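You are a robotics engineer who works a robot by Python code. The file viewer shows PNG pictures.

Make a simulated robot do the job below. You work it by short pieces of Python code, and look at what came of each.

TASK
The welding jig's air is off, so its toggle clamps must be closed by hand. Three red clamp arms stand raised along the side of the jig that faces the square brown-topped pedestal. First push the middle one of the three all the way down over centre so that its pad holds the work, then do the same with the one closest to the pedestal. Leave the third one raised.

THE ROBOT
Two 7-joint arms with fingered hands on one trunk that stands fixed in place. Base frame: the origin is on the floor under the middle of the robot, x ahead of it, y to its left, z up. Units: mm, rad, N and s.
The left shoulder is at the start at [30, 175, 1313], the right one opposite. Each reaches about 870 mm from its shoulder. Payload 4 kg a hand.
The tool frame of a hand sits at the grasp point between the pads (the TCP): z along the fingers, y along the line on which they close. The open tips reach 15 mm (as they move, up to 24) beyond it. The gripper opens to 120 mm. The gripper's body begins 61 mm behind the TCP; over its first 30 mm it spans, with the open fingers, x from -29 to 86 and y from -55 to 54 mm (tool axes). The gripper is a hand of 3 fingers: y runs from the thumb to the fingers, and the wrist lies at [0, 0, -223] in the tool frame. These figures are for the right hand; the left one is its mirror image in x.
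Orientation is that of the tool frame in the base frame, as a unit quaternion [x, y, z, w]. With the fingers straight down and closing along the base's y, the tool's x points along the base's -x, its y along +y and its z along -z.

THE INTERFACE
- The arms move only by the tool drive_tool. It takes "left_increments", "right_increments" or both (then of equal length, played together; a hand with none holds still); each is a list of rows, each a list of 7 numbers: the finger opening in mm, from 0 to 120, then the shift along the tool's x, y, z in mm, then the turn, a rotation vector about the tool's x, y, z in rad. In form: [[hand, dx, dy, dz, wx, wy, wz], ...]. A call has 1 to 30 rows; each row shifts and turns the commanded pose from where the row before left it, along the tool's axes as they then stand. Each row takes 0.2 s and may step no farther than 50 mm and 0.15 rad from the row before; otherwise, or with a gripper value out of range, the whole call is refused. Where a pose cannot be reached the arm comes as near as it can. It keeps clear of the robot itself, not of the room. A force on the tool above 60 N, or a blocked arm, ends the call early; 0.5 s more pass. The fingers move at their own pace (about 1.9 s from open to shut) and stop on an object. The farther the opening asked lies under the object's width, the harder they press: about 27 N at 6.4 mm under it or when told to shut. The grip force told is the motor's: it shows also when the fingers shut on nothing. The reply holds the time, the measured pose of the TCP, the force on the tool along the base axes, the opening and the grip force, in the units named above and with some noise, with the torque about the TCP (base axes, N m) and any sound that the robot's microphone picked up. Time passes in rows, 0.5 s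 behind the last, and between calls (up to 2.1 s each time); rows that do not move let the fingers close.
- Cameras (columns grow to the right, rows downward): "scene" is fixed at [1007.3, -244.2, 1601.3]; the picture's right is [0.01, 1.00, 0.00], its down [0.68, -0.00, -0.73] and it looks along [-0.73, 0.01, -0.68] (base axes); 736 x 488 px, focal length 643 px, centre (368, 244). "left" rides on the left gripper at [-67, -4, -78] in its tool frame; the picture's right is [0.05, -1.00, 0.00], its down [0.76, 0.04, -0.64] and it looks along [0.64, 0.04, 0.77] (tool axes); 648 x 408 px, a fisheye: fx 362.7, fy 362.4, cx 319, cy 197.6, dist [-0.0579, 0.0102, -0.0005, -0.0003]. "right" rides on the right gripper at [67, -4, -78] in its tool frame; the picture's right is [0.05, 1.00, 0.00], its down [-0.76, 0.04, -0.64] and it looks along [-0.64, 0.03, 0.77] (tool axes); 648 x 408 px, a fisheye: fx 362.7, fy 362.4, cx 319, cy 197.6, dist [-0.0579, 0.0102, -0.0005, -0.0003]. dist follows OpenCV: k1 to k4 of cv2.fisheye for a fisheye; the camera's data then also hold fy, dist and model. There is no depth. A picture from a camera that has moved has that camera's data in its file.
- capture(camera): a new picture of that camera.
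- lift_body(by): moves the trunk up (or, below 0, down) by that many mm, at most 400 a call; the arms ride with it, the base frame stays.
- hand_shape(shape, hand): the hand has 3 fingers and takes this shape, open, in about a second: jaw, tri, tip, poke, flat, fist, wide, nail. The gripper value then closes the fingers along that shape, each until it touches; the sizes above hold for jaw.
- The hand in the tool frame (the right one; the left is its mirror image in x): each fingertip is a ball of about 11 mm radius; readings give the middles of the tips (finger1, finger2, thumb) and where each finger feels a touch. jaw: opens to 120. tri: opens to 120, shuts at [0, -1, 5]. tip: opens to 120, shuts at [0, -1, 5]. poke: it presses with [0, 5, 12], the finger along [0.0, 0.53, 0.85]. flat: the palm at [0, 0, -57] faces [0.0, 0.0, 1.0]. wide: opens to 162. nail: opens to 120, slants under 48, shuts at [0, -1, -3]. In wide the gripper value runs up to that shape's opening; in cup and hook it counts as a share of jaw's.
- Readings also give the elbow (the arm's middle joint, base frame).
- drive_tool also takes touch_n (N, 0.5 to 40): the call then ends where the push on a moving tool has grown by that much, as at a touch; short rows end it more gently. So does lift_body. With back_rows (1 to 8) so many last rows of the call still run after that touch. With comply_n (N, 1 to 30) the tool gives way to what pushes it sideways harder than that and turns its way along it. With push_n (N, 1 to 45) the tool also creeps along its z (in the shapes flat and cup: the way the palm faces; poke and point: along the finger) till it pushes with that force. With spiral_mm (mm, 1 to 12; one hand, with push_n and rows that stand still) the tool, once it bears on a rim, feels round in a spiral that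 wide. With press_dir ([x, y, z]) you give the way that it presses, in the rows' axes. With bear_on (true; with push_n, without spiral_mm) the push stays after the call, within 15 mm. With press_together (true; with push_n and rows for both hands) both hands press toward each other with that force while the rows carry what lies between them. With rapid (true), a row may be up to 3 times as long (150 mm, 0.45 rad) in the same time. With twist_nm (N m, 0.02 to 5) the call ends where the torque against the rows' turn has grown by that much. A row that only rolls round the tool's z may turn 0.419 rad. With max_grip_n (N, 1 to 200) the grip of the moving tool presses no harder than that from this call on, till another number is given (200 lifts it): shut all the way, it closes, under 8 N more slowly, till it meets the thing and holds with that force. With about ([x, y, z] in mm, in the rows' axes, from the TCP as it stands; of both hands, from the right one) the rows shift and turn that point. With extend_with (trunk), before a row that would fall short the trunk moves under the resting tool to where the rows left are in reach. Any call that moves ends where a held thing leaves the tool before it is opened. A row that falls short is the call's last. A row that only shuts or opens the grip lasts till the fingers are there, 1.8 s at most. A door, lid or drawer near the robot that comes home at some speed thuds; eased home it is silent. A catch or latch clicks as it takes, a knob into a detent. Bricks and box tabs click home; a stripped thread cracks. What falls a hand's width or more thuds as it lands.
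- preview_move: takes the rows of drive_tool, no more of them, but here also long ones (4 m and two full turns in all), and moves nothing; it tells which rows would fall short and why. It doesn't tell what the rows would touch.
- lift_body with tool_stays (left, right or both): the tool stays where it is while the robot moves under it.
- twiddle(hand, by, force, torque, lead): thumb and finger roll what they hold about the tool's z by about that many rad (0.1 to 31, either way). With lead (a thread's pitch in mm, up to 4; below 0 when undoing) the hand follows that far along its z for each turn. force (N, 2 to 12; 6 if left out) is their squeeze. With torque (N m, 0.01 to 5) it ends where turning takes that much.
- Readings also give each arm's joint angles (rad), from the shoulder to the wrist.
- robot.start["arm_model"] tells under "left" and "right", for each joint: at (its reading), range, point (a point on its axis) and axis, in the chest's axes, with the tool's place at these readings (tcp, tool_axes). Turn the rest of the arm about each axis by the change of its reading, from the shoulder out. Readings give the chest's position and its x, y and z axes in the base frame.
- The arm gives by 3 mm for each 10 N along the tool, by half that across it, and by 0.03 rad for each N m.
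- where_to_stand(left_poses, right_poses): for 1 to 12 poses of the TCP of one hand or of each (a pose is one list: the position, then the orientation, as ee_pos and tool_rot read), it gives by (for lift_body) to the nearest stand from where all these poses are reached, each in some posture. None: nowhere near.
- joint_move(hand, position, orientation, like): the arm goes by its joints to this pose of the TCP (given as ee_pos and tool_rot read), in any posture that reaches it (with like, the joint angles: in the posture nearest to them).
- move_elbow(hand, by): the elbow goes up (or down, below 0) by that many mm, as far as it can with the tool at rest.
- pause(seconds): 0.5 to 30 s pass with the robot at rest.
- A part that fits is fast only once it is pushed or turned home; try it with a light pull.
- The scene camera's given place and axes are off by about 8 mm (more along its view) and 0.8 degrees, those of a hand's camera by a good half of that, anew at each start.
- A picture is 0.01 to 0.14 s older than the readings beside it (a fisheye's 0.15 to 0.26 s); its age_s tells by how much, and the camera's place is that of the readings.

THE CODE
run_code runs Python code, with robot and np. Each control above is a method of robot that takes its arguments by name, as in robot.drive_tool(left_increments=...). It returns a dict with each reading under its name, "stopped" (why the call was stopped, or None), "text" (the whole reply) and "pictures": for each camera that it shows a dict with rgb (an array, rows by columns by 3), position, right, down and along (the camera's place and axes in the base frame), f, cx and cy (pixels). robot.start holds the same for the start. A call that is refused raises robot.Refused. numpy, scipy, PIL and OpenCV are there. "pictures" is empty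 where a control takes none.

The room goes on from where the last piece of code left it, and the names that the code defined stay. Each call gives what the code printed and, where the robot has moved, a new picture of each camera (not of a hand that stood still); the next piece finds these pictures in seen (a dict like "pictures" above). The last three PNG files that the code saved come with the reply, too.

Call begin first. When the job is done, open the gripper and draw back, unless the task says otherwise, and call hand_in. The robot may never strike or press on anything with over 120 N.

Request:
begin()

```text
The code runs in /workdir/runs/start0.
time: 0.0
left_ee_pos: [377.1, -40.9, 1291.2]
left_tool_rot: [0.0, 1.0, 0.0, 0.0]
left_force: [-0.2, 0.0, 0.8]
left_wrist_torque: [0.01, 0.01, -0.02]
left_grip_width: 119.8
left_gripper_force: 0.1
left_shape: jaw
left_fingertips: [[-14.8, 70.9, 5.0], [15.1, 70.9, 4.2], [0.3, -72.6, 2.7]]
left_joint angles: [-0.801, 0.464, -0.176, 1.801, -0.225, 1.105, 2.33]
left_elbow: [161.8, 151.4, 1619.5]
right_ee_pos: [405.1, -443.6, 1239.1]
right_tool_rot: [0.0, 1.0, 0.0, 0.0]
right_force: [0.0, 0.3, 1.1]
right_wrist_torque: [0.0, -0.04, -0.03]
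right_grip_width: 119.9
right_gripper_force: 0.0
right_shape: jaw
right_fingertips: [[15.3, 70.3, 5.1], [-14.6, 69.3, 4.9], [-0.7, -71.9, 3.0]]
right_joint angles: [0.45, 0.281, -0.051, 1.663, -0.337, 1.052, -1.922]
right_elbow: [141.1, -334.1, 1584.1]
trunk travel left (down, up): [-375.0, 165.0]
chest position: [0.4, -0.4, 1313.7]
chest axes: [[1.0, -0.0002, -0.0003], [0.0002, 1.0, 0.0], [0.0003, 0.0, 1.0]]
at 0 s; pictures: scene, right, left
```

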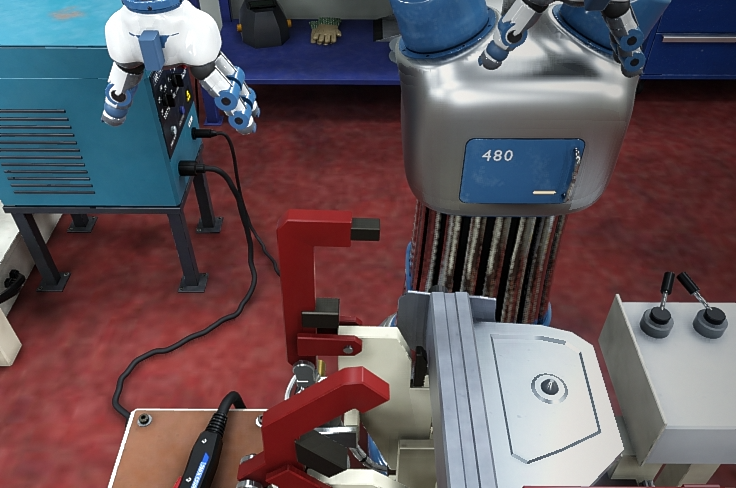

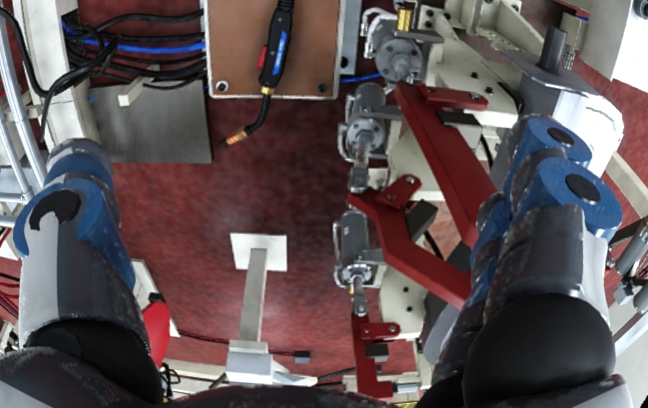

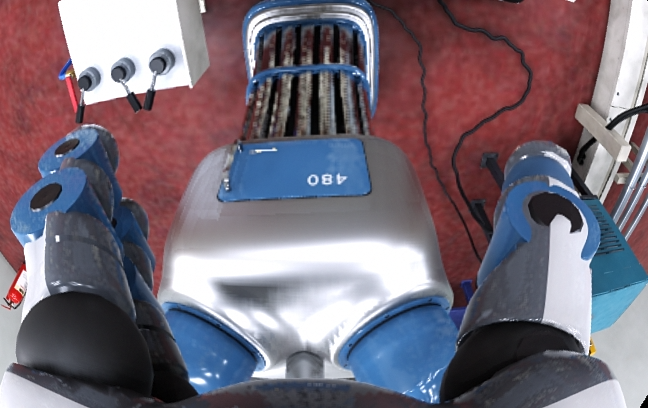

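```python
import numpy as np, cv2
from PIL import Image
print(robot.start.keys())
for k,v in robot.start['pictures'].items():
    print(k,{a:b for a,b in v.items() if a!='rgb'})
print(robot.start['arm_model'])
def save(p,name,s=2,box=None):
    im=Image.fromarray(np.asarray(p['rgb']).astype(np.uint8))
    if box: im=im.crop(box)
    im=im.resize((int(im.width*s),int(im.height*s)),Image.LANCZOS); im.save(name)
P0=robot.start['pictures']
save(P0['scene'],'s.png');save(P0['right'],'r.png')
```

```text
dict_keys(['stopped', 'text', 'time', 'left_ee_pos', 'left_tool_rot', 'left_force', 'left_wrist_torque', 'left_grip_width', 'left_gripper_force', 'left_shape', 'left_fingertips', 'left_joint angles', 'left_elbow', 'right_ee_pos', 'right_tool_rot', 'right_force', 'right_wrist_torque', 'right_grip_width', 'right_gripper_force', 'right_shape', 'right_fingertips', 'right_joint angles', 'right_elbow', 'trunk travel left (down, up)', 'chest position', 'chest axes', 'pictures', 'arm_model'])
scene {'position': array([1007.3, -244.2, 1601.3]), 'right': array([0.0069, 1.    , 0.    ]), 'down': array([ 0.6782, -0.0047, -0.7349]), 'along': array([-0.7349,  0.005 , -0.6782]), 'f': 643.2, 'cx': 368.0, 'cy': 244.0, 'age_s': 0.098}
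right {'position': array([ 339.6, -445.7, 1317.5]), 'right': array([-5.490e-02,  9.985e-01,  1.000e-04]), 'down': array([0.7638, 0.0419, 0.6441]), 'along': array([ 0.6431,  0.0355, -0.765 ]), 'f': 362.7, 'cx': 319.0, 'cy': 197.6, 'fy': 362.4, 'dist': array([-0.0579,  0.0102, -0.0005, -0.0003]), 'model': 'fisheye', 'age_s': 0.205}
left {'position': array([ 443. ,  -43.8, 1368.4]), 'right': array([-5.440e-02, -9.985e-01, -1.000e-04]), 'down': array([-0.7638,  0.0416,  0.6442]), 'along': array([-0.6432,  0.0352, -0.7649]), 'f': 362.7, 'cx': 319.0, 'cy': 197.6, 'fy': 362.4, 'dist': array([-0.0579,  0.0102, -0.0005, -0.0003]), 'model': 'fisheye', 'age_s': 0.198}
{'left': {'at': [-0.80111, 0.46391, -0.17663, 1.80153, -0.22567, 1.10392, 2.32949], 'range': [[-2.25147, 2.25147], [-1.46608, 2.05949], [-2.56563, 2.56563], [0.03491, 2.56563], [-2.86234, 2.86234], [-2.00713, 2.00713], [-3.00197, 3.00197]], 'point': [[29.6, 120.2, -150.1], [29.6, 175.1, 0.2], [60.6, 175.5, 95.1], [159.7, 154.0, 307.9], [240.4, 88.6, 295.0], [375.8, -39.8, 201.1], [375.9, -39.8, 131.1]], 'axis': [[-0.0003, 0.3429, 0.9394], [0.7182, 0.6537, -0.2384], [-0.3111, -0.0049, -0.9504], [0.5977, 0.7765, -0.1996], [-0.6482, 0.6145, 0.4498], [0.6881, 0.7256, 0.0002], [-0.0004, 0.0001, 1.0]], 'slides': [False, False, False, False, False, False, False], 'tcp': [375.9, -39.8, -21.5], 'tool_axes': [[-1.0, 0.0002, -0.0004], [0.0002, 1.0, -0.0001], [0.0004, -0.0001, -1.0]]}, 'right': {'at': [0.45099, 0.28082, -0.05009, 1.66278, -0.33772, 1.05156, -1.92143], 'range': [[-2.25147, 2.25147], [-1.46608, 2.05949], [-2.56563, 2.56563], [0.03491, 2.56563], [-2.86234, 2.86234], [-2.00713, 2.00713], [-3.00197, 3.00197]], 'point': [[29.6, -120.1, -150.1], [29.6, -175.0, 0.2], [54.5, -219.2, 86.2], [142.8, -334.6, 271.8], [234.7,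 -380.9, 252.5], [405.1, -443.3, 148.9], [405.1, -443.2, 78.9]], 'axis': [[0.0003, 0.3429, -0.9394], [0.4358, 0.8454, 0.3087], [0.2492, -0.4429, 0.8613], [0.4786, 0.8294, 0.2881], [0.8155, -0.2983, -0.4959], [0.3438, 0.9391, 0.0005], [0.0004, 0.0004, -1.0]], 'slides': [False, False, False, False, False, False, False], 'tcp': [405.1, -443.2, -73.7], 'tool_axes': [[-1.0, 0.0002, -0.0004], [0.0002, 1.0, 0.0004], [0.0004, 0.0004, -1.0]]}}
at 0 s; pictures: s.png, r.png
```

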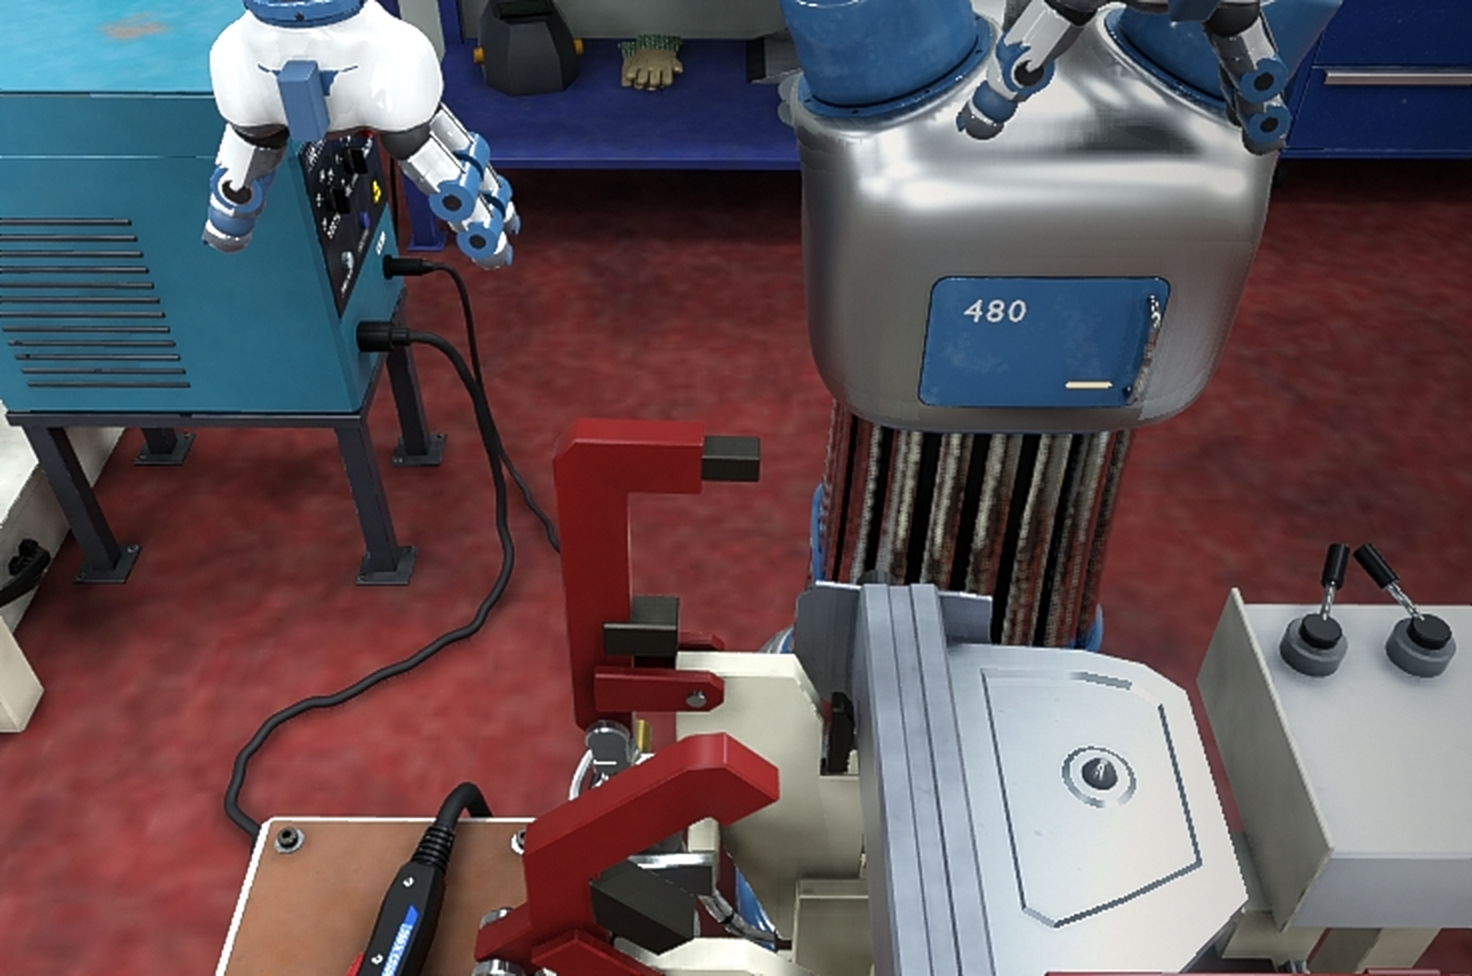

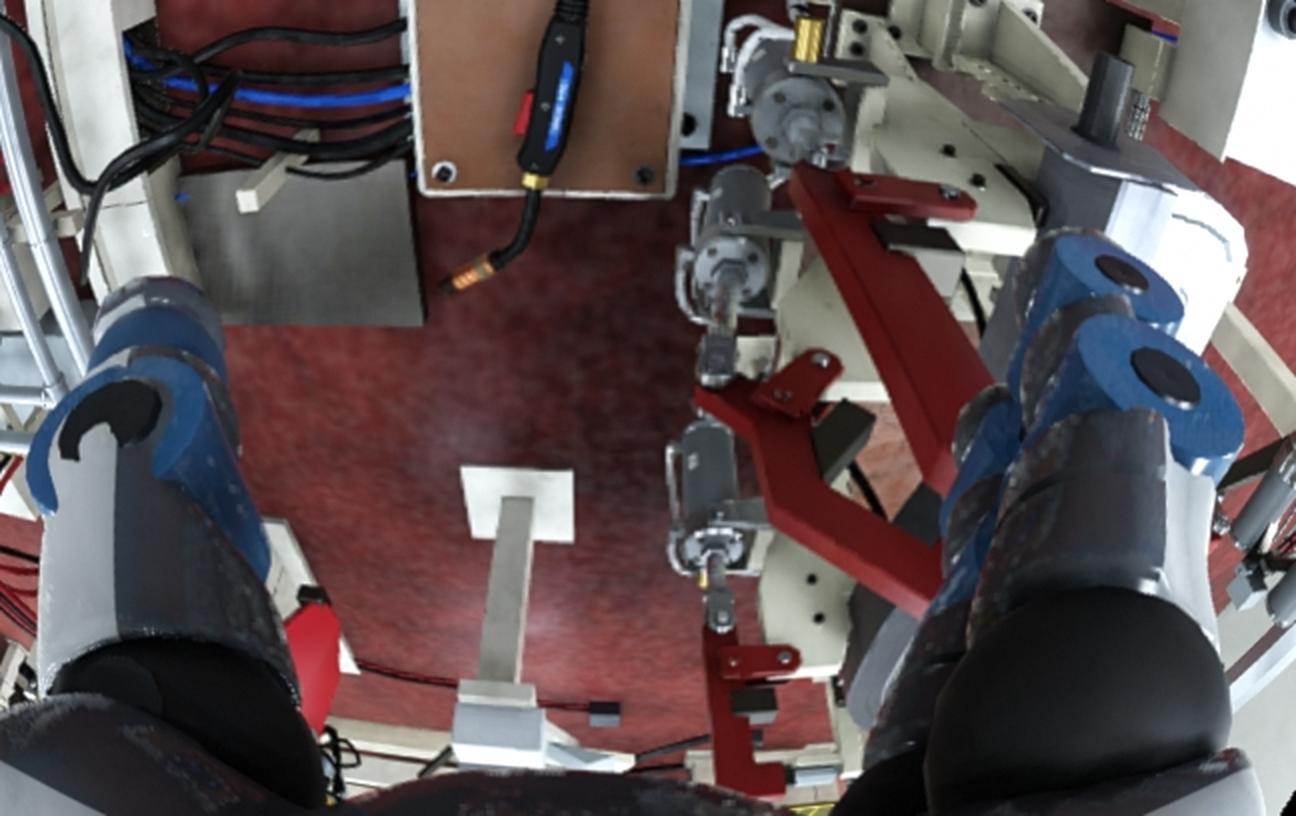

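```python
from scipy.spatial.transform import Rotation as Rot
def ray(p,u,v):
    if p.get('model')=='fisheye':
        K=np.array([[p['f'],0,p['cx']],[0,p['fy'],p['cy']],[0,0,1.]])
        xd=(u-p['cx'])/p['f']; yd=(v-p['cy'])/p['fy']
        td=np.hypot(xd,yd); t=td; k=p['dist']
        for i in range(20):
            t=td/(1+k[0]*t**2+k[1]*t**4+k[2]*t**6+k[3]*t**8)
        s=np.sin(t)/max(td,1e-9)
        d=np.array([xd*s,yd*s,np.cos(t)])
    else:
        d=np.array([(u-p['cx'])/p['f'],(v-p['cy'])/p['f'],1.])
    w=d[0]*np.array(p['right'])+d[1]*np.array(p['down'])+d[2]*np.array(p['along'])
    return np.array(p['position'],float),w/np.linalg.norm(w)
def proj(p,X):
    d=np.array(X,float)-p['position']
    c=np.array([d@p['right'],d@p['down'],d@p['along']])
    if p.get('model')=='fisheye':
        r=np.hypot(c[0],c[1]); t=np.arctan2(r,c[2]); k=p['dist']
        td=t*(1+k[0]*t**2+k[1]*t**4+k[2]*t**6+k[3]*t**8)
        return np.array([p['cx']+p['f']*td*c[0]/r,p['cy']+p['fy']*td*c[1]/r])
    return np.array([p['cx']+p['f']*c[0]/c[2],p['cy']+p['f']*c[1]/c[2]])
def tri(*obs):
    A=np.zeros((3,3));b=np.zeros(3)
    for p,u,v in obs:
        o,d=ray(p,u,v);M=np.eye(3)-np.outer(d,d);A+=M;b+=M@o
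    X=np.linalg.solve(A,b)
    return X.round(1),[ (proj(p,X)-[u,v]).round(1).tolist() for p,u,v in obs]
def onplane(p,u,v,ax,val):
    o,d=ray(p,u,v); return (o+d*(val-o[ax])/d[ax]).round(1)
S=P0['scene'];R=P0['right']
print(tri((S,348,350),(R,476,97)))
print(tri((S,298,338),(R,421,90)))
for z in (700,800,900):
    print(z,onplane(S,131,409,2,z),onplane(R,208,96,2,z),onplane(R,338,98,2,z), onplane(R,410,180,2,z),onplane(R,393,329,2,z))
save(S,'s.png',4,(220,190,520,488))
save(R,'r.png',4,(320,0,620,408))
```

```text
(array([ 489. , -258.8,  944. ]), [[5.9, -3.5], [-6.9, 0.9]])
(array([ 483.3, -327.8,  956.1]), [[1.8, -0.8], [-2.2, 0.3]])
700 [ 421.4 -623.4  700. ] [ 617.3 -642.2  700. ] [ 615.6 -395.1  700. ] [ 797.4 -220.6  700. ] [1454.7 -120.7  700. ]
800 [ 486.4 -581.3  800. ] [ 572.3 -610.4  800. ] [ 570.9 -403.3  800. ] [ 723.2 -257.1  800. ] [1274.1 -173.3  800. ]
900 [ 551.4 -539.3  900. ] [ 527.4 -578.6  900. ] [ 526.2 -411.5  900. ] [ 649.1 -293.5  900. ] [1093.5 -226.   900. ]
at 0 s; pictures: s.png, r.png
```

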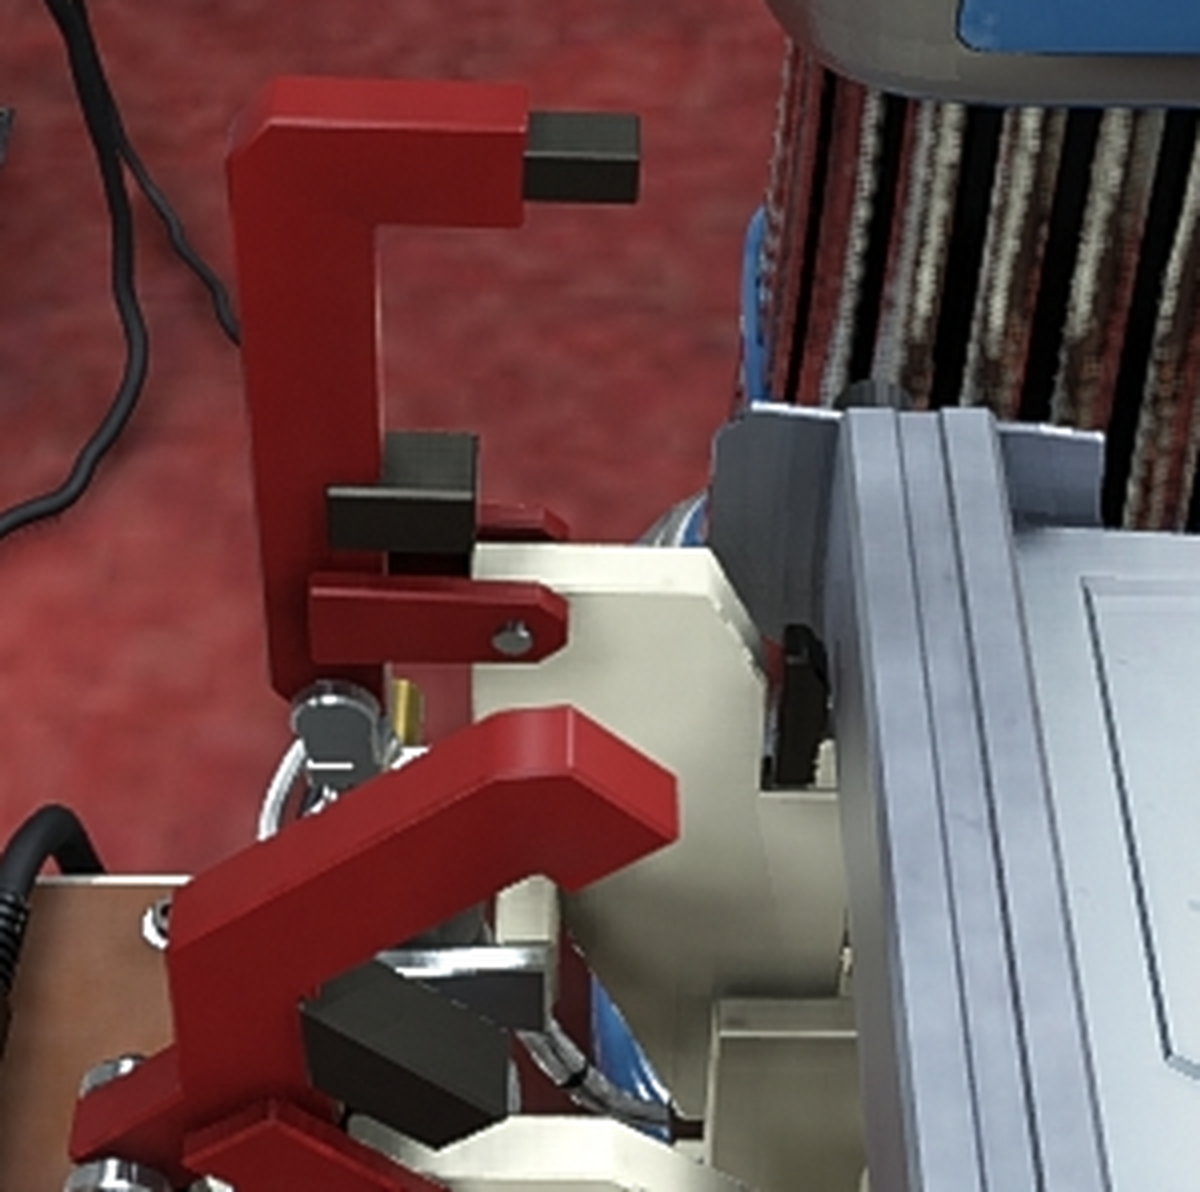

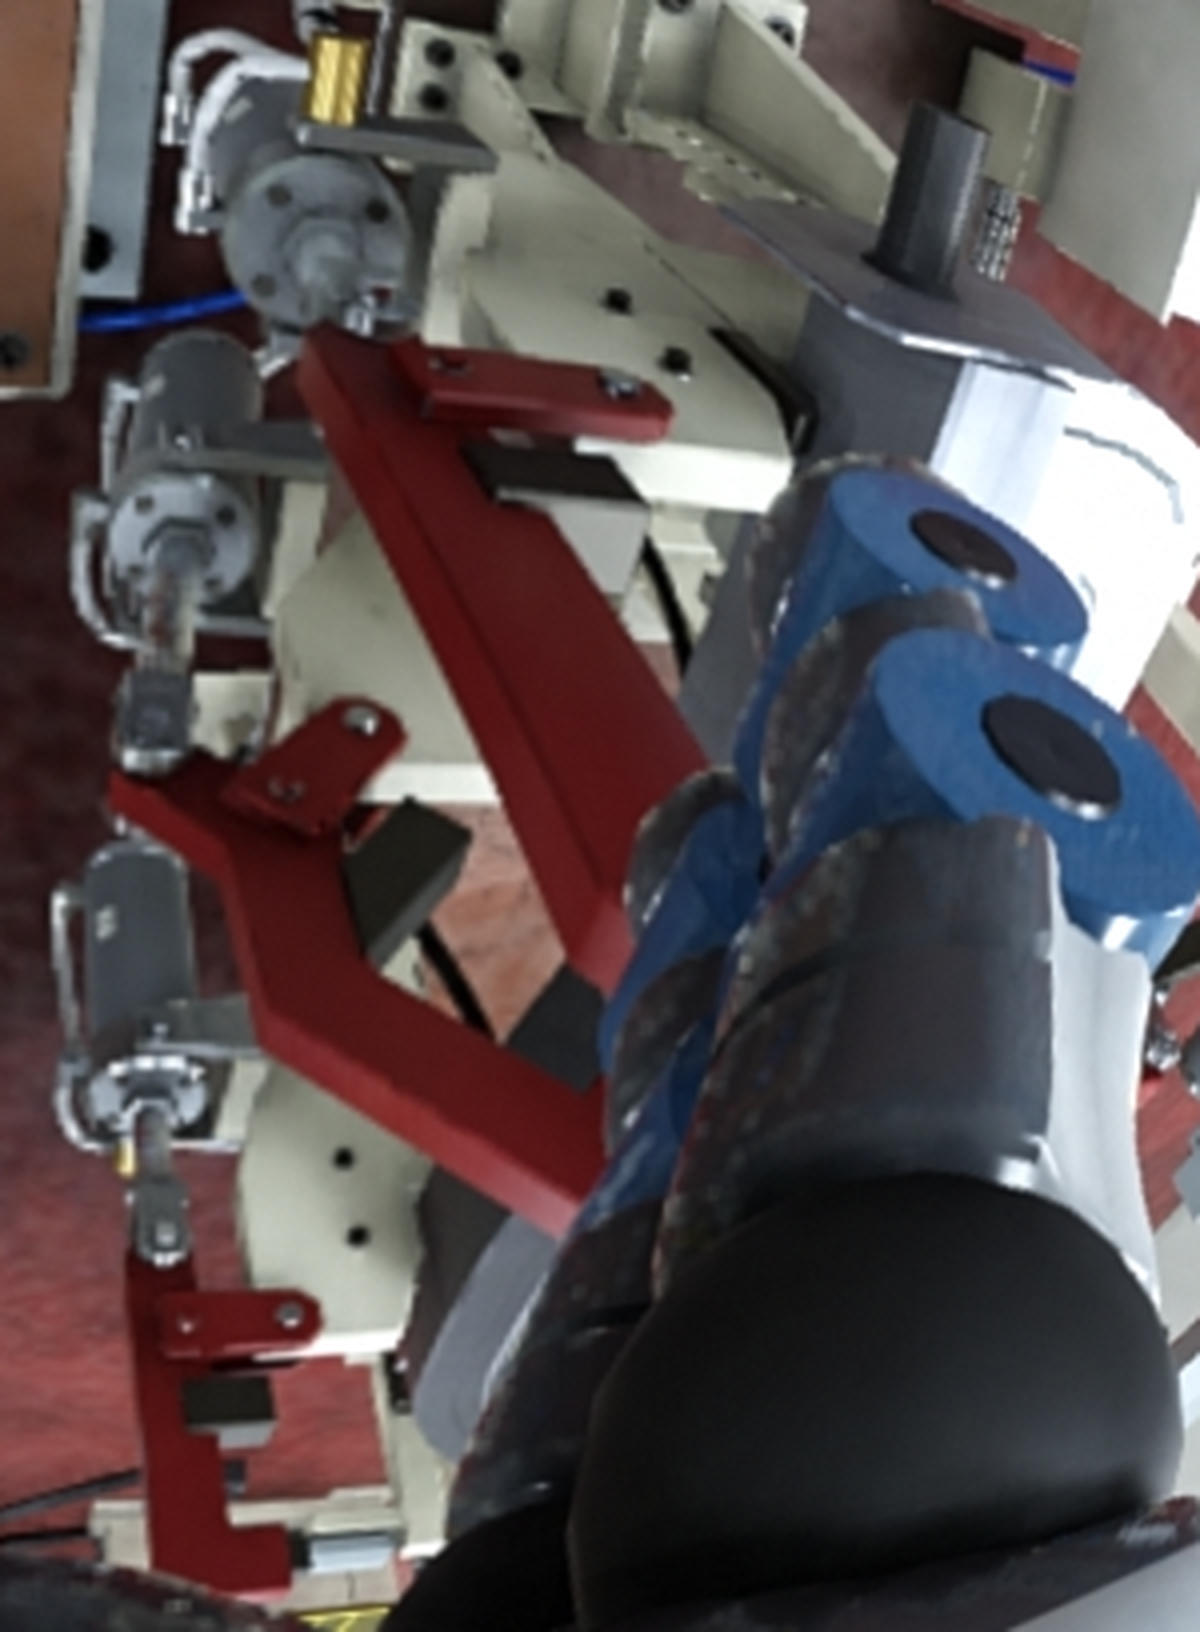

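```python
last=dict(robot.start)
def upd(r):
    global last
    last.update({k:v for k,v in r.items() if k!='pictures'}); return r
def pose(h): return np.array(last[h+'_ee_pos'],float),Rot.from_quat(last[h+'_tool_rot'])
def rows_path(p0,R0,pts,g,step=30,rstep=0.12):
    rows=[];p=np.array(p0,float);Rc=R0
    for pt,Rt in pts:
        pt=np.array(pt,float); Rt=Rc if Rt is None else Rt
        rv=(Rc.inv()*Rt).as_rotvec()
        n=max(1,int(np.ceil(np.linalg.norm(pt-p)/step)),int(np.ceil(np.linalg.norm(rv)/rstep)))
        d=(pt-p)/n
        for i in range(n):
            rows.append([g]+list(Rc.inv().apply(d))+list(rv/n))
            Rc=Rc*Rot.from_rotvec(rv/n)
        p=pt
    return [[float(x) for x in r] for r in rows]
def brief(r,h):
    print(h,'t',r['time'],'stop',r['stopped'],'pos',r[h+'_ee_pos'],'q',r[h+'_tool_rot'],'F',r[h+'_force'],'T',r[h+'_wrist_torque'],'w',r[h+'_grip_width'])
    for l in r['text'].split('\n'):
        if 'sound' in l.lower() or 'heard' in l.lower() or 'touch' in l.lower() or 'short' in l.lower(): print('   >>',l)
G={'left':120,'right':120}
def go(h,pt,Rt=None,g=None,step=30,**kw):
    if g is not None: G[h]=g
    p,Rc=pose(h)
    rows=rows_path(p,Rc,[(pt,Rt)],G[h],step)
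    for i in range(0,len(rows),30):
        r=upd(robot.drive_tool(**{h+'_increments':rows[i:i+30]},**kw)); 
        if r['stopped']: break
    brief(r,h); return r
def cap(c):
    r=robot.capture(camera=c)
    return r['pictures'][c]
DOWN=Rot.from_quat([0,1,0,0])
V={}
r=go('right',[405,-443,1320],DOWN)
print(r['text'])
V['a']=cap('right')
r=go('right',[470,-300,1320],DOWN)
V['b']=cap('right')
save(V['a'],'a.png');save(V['b'],'b.png')
```

```text
right t 1.1 stop None pos [405.9, -442.4, 1320.9] q [0.0, 1.0, 0.0, 0.0] F [0.2, -1.3, -0.1] T [-0.03, 0.01, -0.01] w 119.9
time: 1.1
left_ee_pos: [377.3, -40.8, 1290.9]
left_tool_rot: [0.0, 1.0, 0.0, 0.0]
left_force: [0.0, 0.4, -0.1]
left_wrist_torque: [-0.01, 0.0, -0.01]
left_grip_width: 119.8
left_gripper_force: 0.0
left_shape: jaw
left_fingertips: [[-14.8, 70.9, 5.0], [15.1, 70.9, 4.2], [0.3, -72.6, 2.7]]
left_joint angles: [-0.801, 0.466, -0.176, 1.801, -0.225, 1.103, 2.328]
left_elbow: [159.6, 154.0, 1617.5]
right_ee_pos: [405.9, -442.4, 1320.9]
right_tool_rot: [0.0, 1.0, 0.0, 0.0]
right_force: [0.2, -1.3, -0.1]
right_wrist_torque: [-0.03, 0.01, -0.01]
right_grip_width: 119.9
right_gripper_force: 0.0
right_shape: jaw
right_fingertips: [[15.3, 70.3, 5.1], [-14.6, 69.3, 4.9], [-0.7, -71.9, 3.0]]
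right_joint angles: [0.41, 0.206, -0.026, 1.513, -0.323, 1.285, -1.936]
right_elbow: [124.6, -324.2, 1597.5]
right joints allow a turn about the tool's z of: [5.061, -1.047]
trunk travel left (down, up): [-375.0, 165.0]
chest position: [0.2, -0.3, 1313.7]
chest axes: [[1.0, -0.0002, -0.0002], [0.0002, 1.0, -0.0001], [0.0002, 0.0001, 1.0]]
right t 2.9 stop None pos [471.1, -300.5, 1319.9] q [0.0, 1.0, 0.0, -0.001] F [0.3, -0.3, -0.1] T [0.0, -0.02, 0.01] w 119.9
at 3 s; pictures: scene, right, a.png, b.png
```

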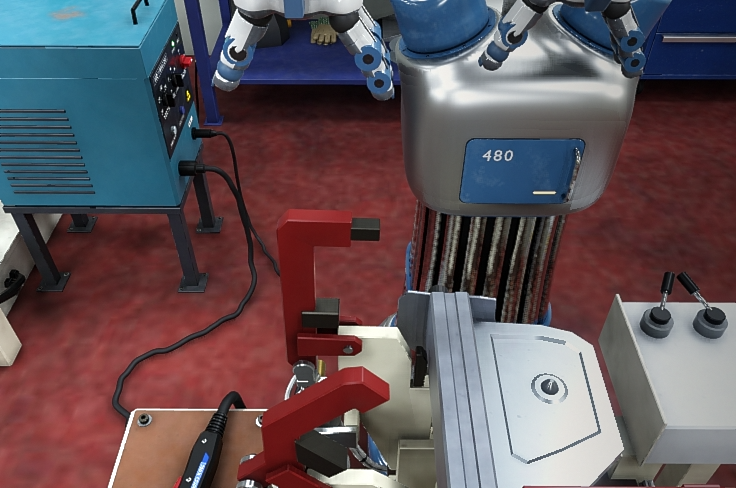

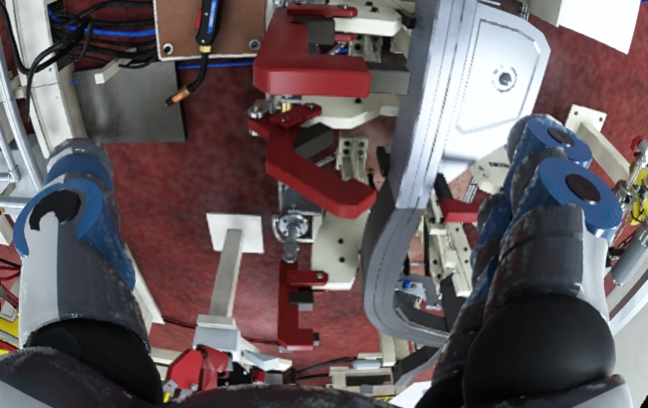

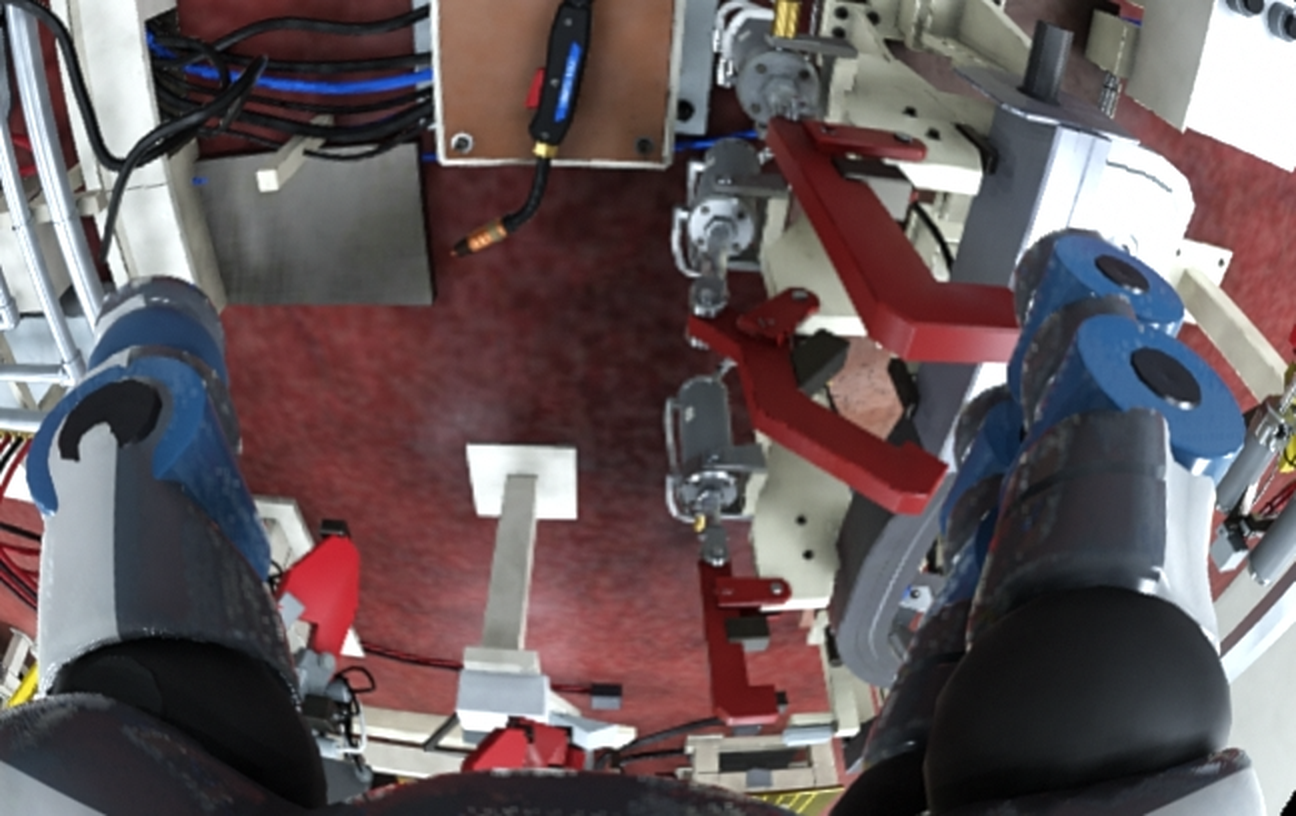

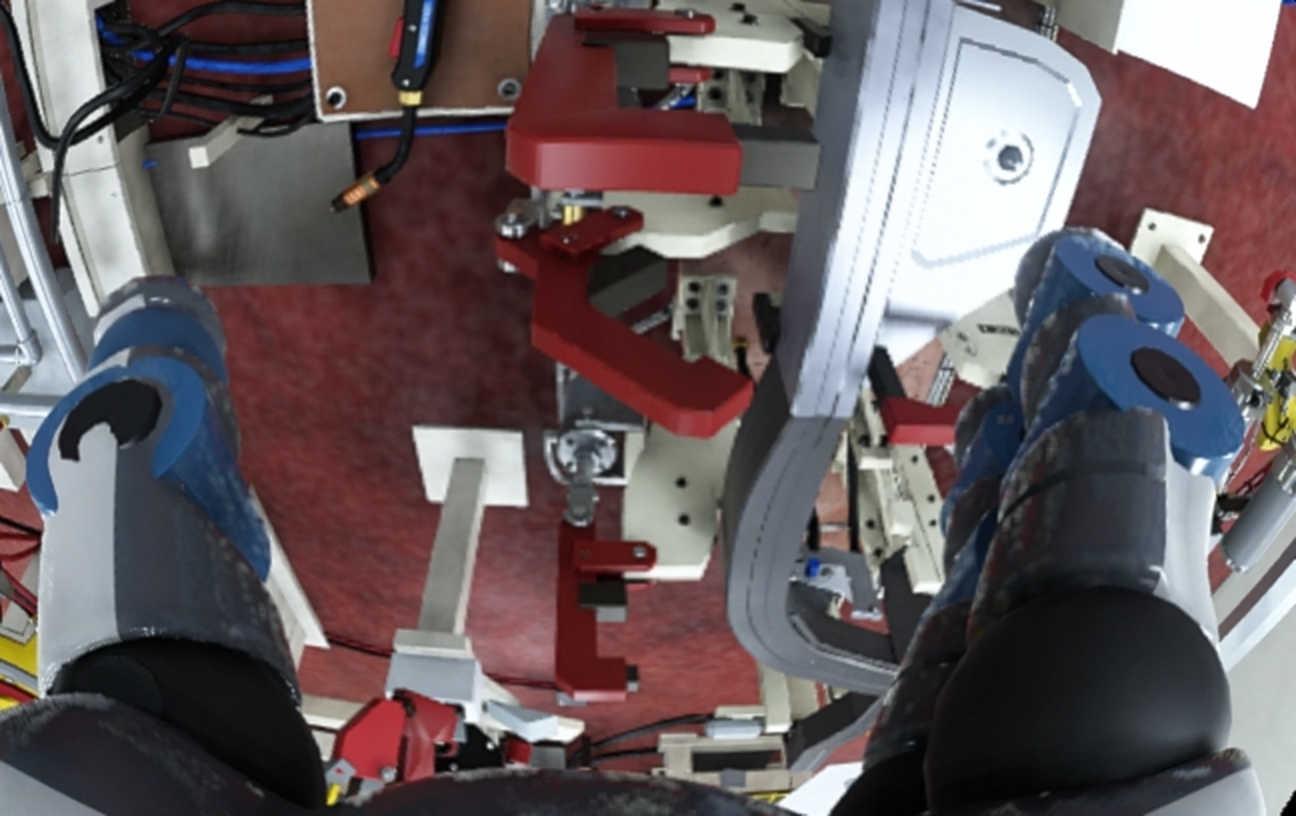

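```python
r=go('right',[540,-250,1280],DOWN)
V['c']=cap('right')
r=go('right',[540,-400,1260],DOWN)
V['d']=cap('right')
save(V['b'],'b.png',4,(220,0,480,260));save(V['c'],'c.png',4,(180,0,480,260));save(V['d'],'d.png',4,(280,0,560,260))
```

```text
right t 4.2 stop None pos [537.5, -249.9, 1278.0] q [0.0, 1.0, 0.0, 0.0] F [-0.8, 0.1, -1.0] T [0.0, 0.02, -0.03] w 119.9
right t 5.9 stop None pos [541.8, -400.2, 1259.9] q [0.0, 1.0, 0.001, -0.001] F [0.4, -0.7, -0.4] T [0.01, 0.0, 0.03] w 119.9
at 6 s; pictures: scene, right, b.png, c.png, d.png
```

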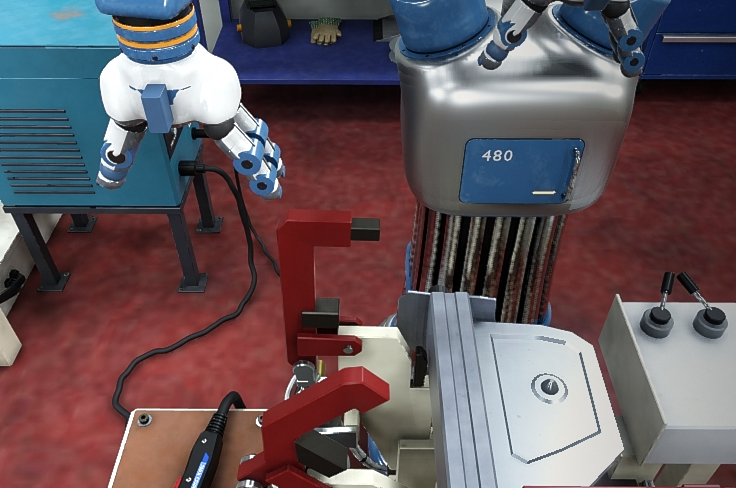

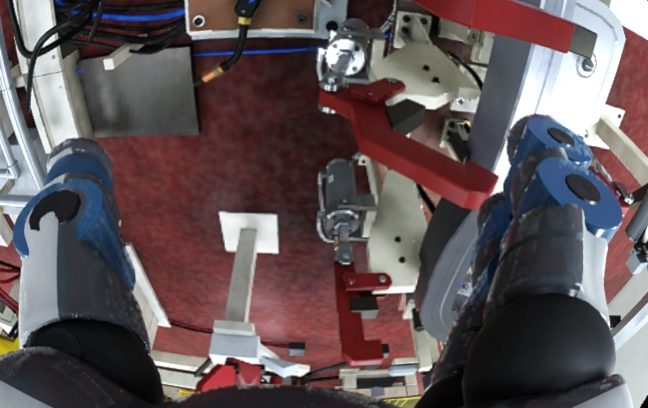

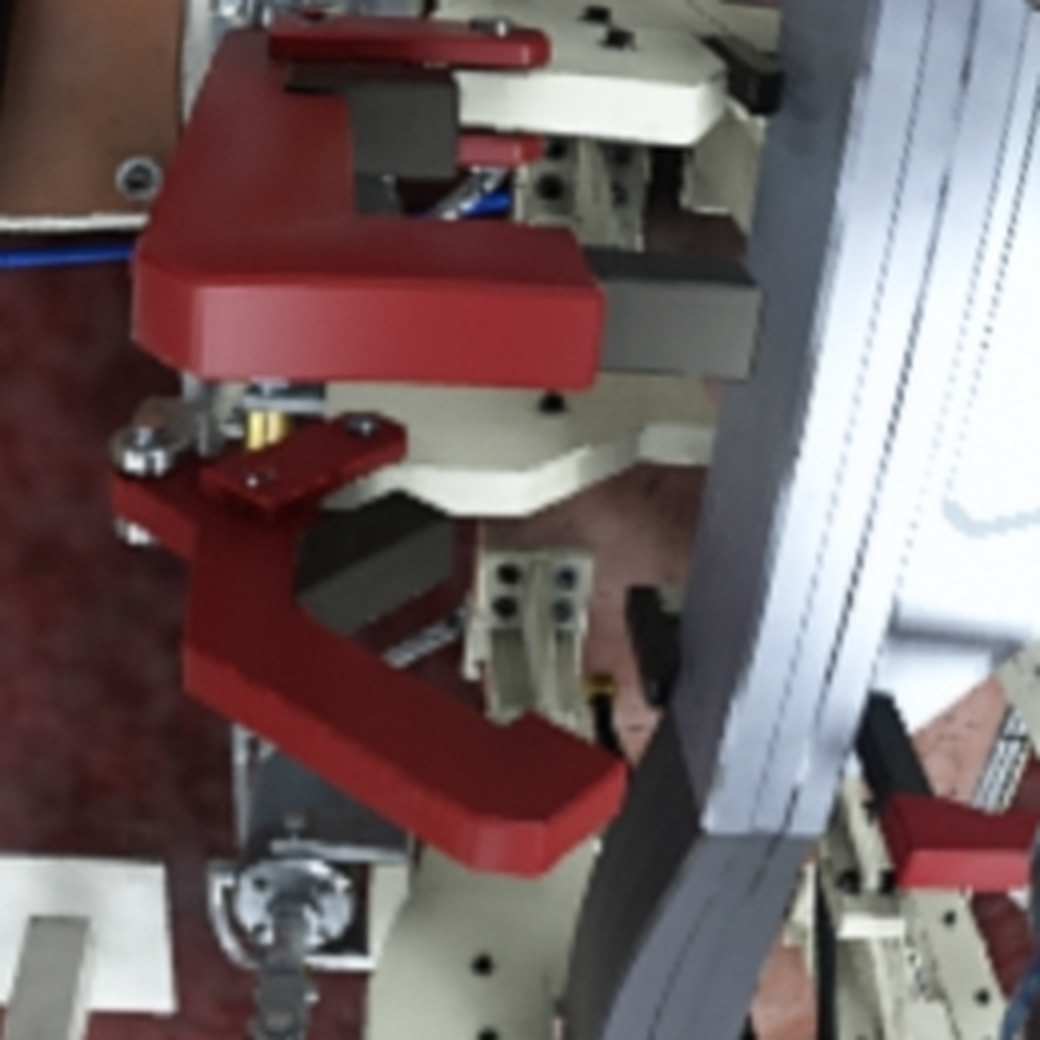

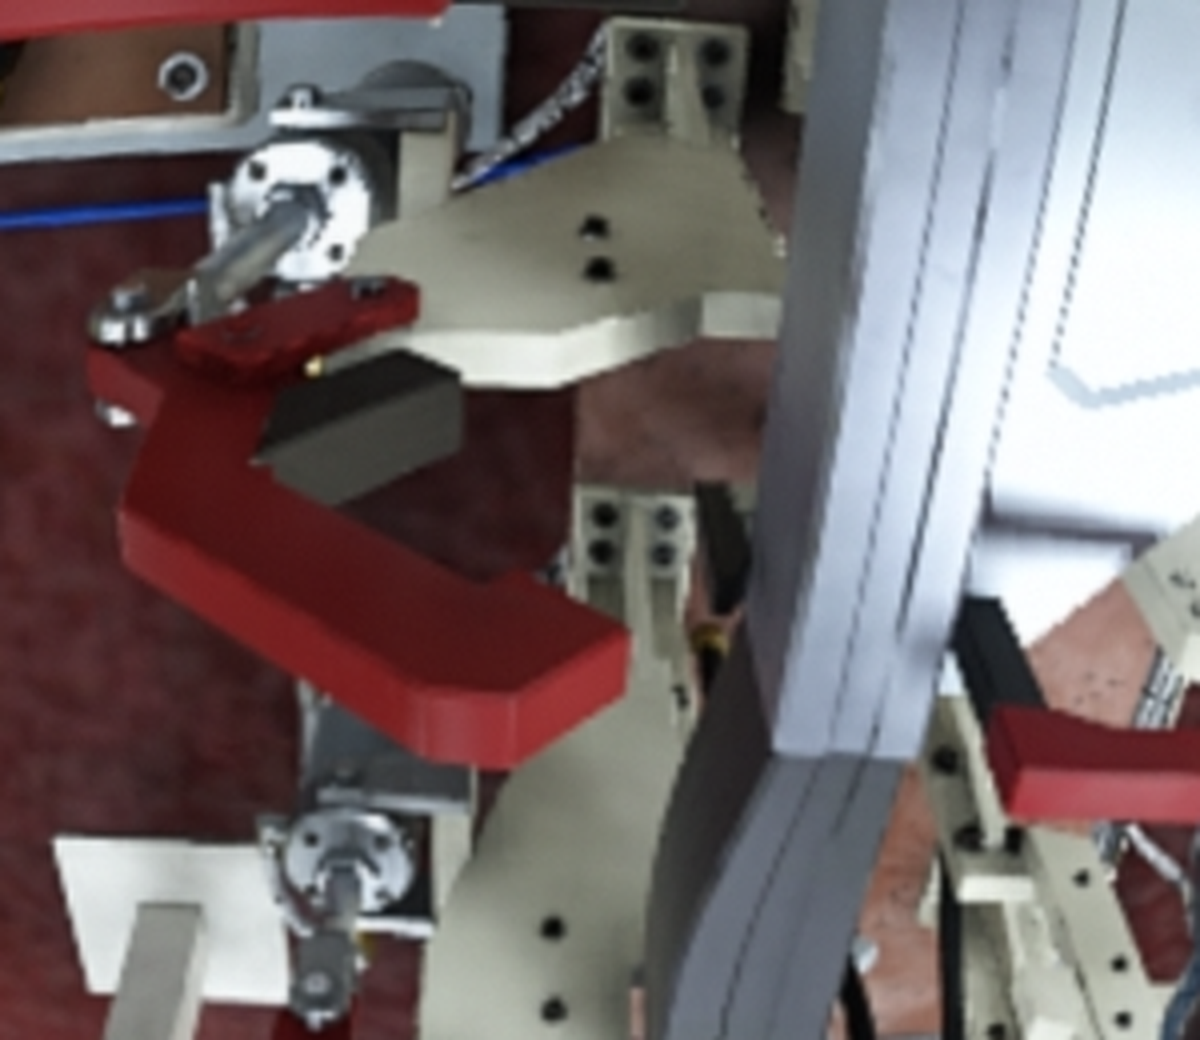

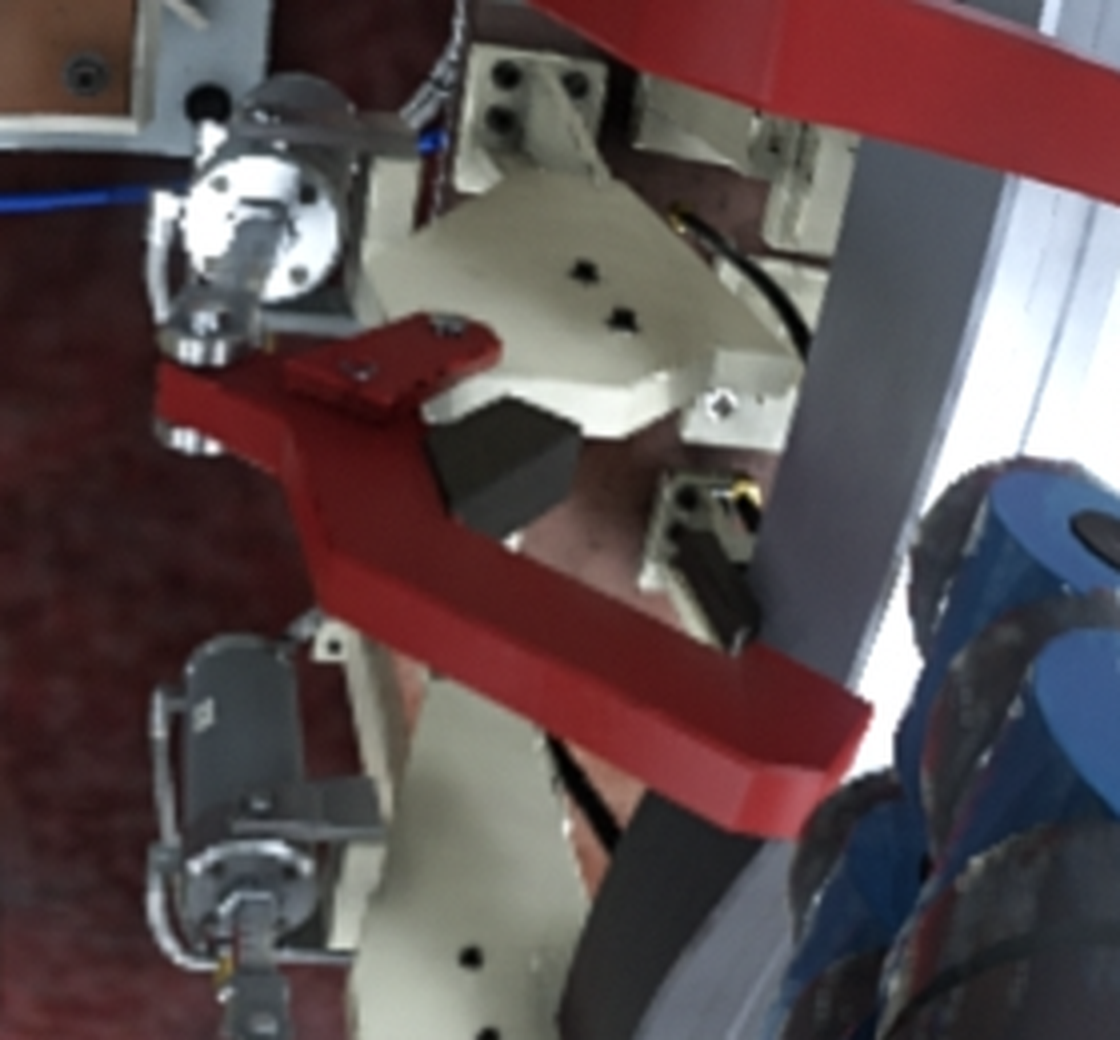

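```python
O={'b':(220,0),'c':(180,0),'d':(280,0)}
def T(**k): return tri(*[(V[n],O[n][0]+u/4-0.5+0.125,O[n][1]+v/4-0.375) for n,(u,v) in k.items()])
print('pivot',T(b=(365,425),c=(370,290),d=(448,324)))
print('clevis',T(b=(145,437),c=(125,298),d=(205,322)))
print('tip',T(b=(625,768),c=(628,632),d=(872,708)))
print('top1',T(b=(545,822),c=(515,695),d=(828,768)))
print('top1far',T(b=(538,875),c=(515,768),d=(800,838)))
print('top2',T(b=(478,818),c=(418,688),d=(755,762)))
print('top2far',T(b=(472,868),c=(415,758),d=(728,828)))
print('elbow',T(b=(187,650),c=(122,510),d=(325,548)))
print('padin',T(b=(530,712),c=(527,570),d=(762,640)))
print('black',T(b=(400,492),c=(402,348),d=(508,397)))
print('black2',T(b=(452,518),c=(460,375),d=(580,428)))
print('plate corner',T(b=(520,478),c=(555,335),d=(632,395)))
print('beam end l',T(b=(703,830),c=(775,750)))
print('beam end r',T(b=(825,835),c=(918,757)))
print('scene top1', tri((S,220+570/4,190+708/4),(V['b'],220+545/4,822/4),(V['c'],180+515/4,695/4)))
print('scene top1far', tri((S,220+572/4,190+770/4),(V['b'],220+538/4,875/4),(V['c'],180+515/4,768/4)))
save(V['a'],'a.png',5,(360,20,600,240))
```

```text
pivot (array([ 630.8, -303. ,  922.8]), [[-0.2, -0.0], [0.2, -0.5], [0.1, 0.6]])
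clevis (array([ 628. , -379.3,  941.8]), [[0.4, -0.6], [-0.5, 1.0], [0.1, -0.3]])
tip (array([ 643.6, -228.5, 1097.7]), [[0.4, -0.6], [-0.5, 0.4], [-0.0, 0.3]])
top1 (array([ 641.9, -252.3, 1123.8]), [[0.7, -0.2], [-0.6, -0.3], [-0.2, 0.6]])
top1far (array([ 661.7, -251.6, 1122.9]), [[0.7, 0.1], [-0.6, -0.1], [-0.2, -0.1]])
top2 (array([ 640.6, -270.7, 1124.8]), [[-0.5, -0.3], [0.5, -0.2], [0.2, 0.5]])
top2far (array([ 658.3, -271.1, 1124.7]), [[-0.9, 0.0], [0.9, -0.3], [0.3, 0.2]])
elbow (array([ 645.1, -352.7, 1046.9]), [[-0.3, -1.6], [-0.1, 0.1], [0.5, 2.0]])
padin (array([ 641.7, -251.7, 1076.8]), [[1.6, -0.7], [-1.6, 0.2], [-0.4, 0.7]])
black (array([ 638.3, -289.8,  957.8]), [[-0.1, -0.7], [-0.1, 0.8], [0.3, 0.1]])
black2 (array([ 638.8, -271.8,  974.2]), [[0.4, -0.4], [-0.4, 0.3], [0.0, 0.3]])
plate corner (array([ 639.2, -245.5,  941.1]), [[1.1, -0.4], [-1.1, 1.0], [-0.1, -0.5]])
beam end l (array([ 757.5, -166.7,  990.9]), [[0.4, -0.5], [-0.4, 0.5]])
beam end r (array([ 748.2, -122. , 1002.4]), [[0.3, -0.3], [-0.3, 0.3]])
scene top1 (array([ 648.8, -249.8, 1116.1]), [[-3.3, 0.2], [1.3, -0.4], [2.0, 0.6]])
scene top1far (array([ 666.9, -249.3, 1117.4]), [[-3.3, 0.3], [1.5, -0.2], [1.6, 0.3]])
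at 6 s; pictures: a.png
```

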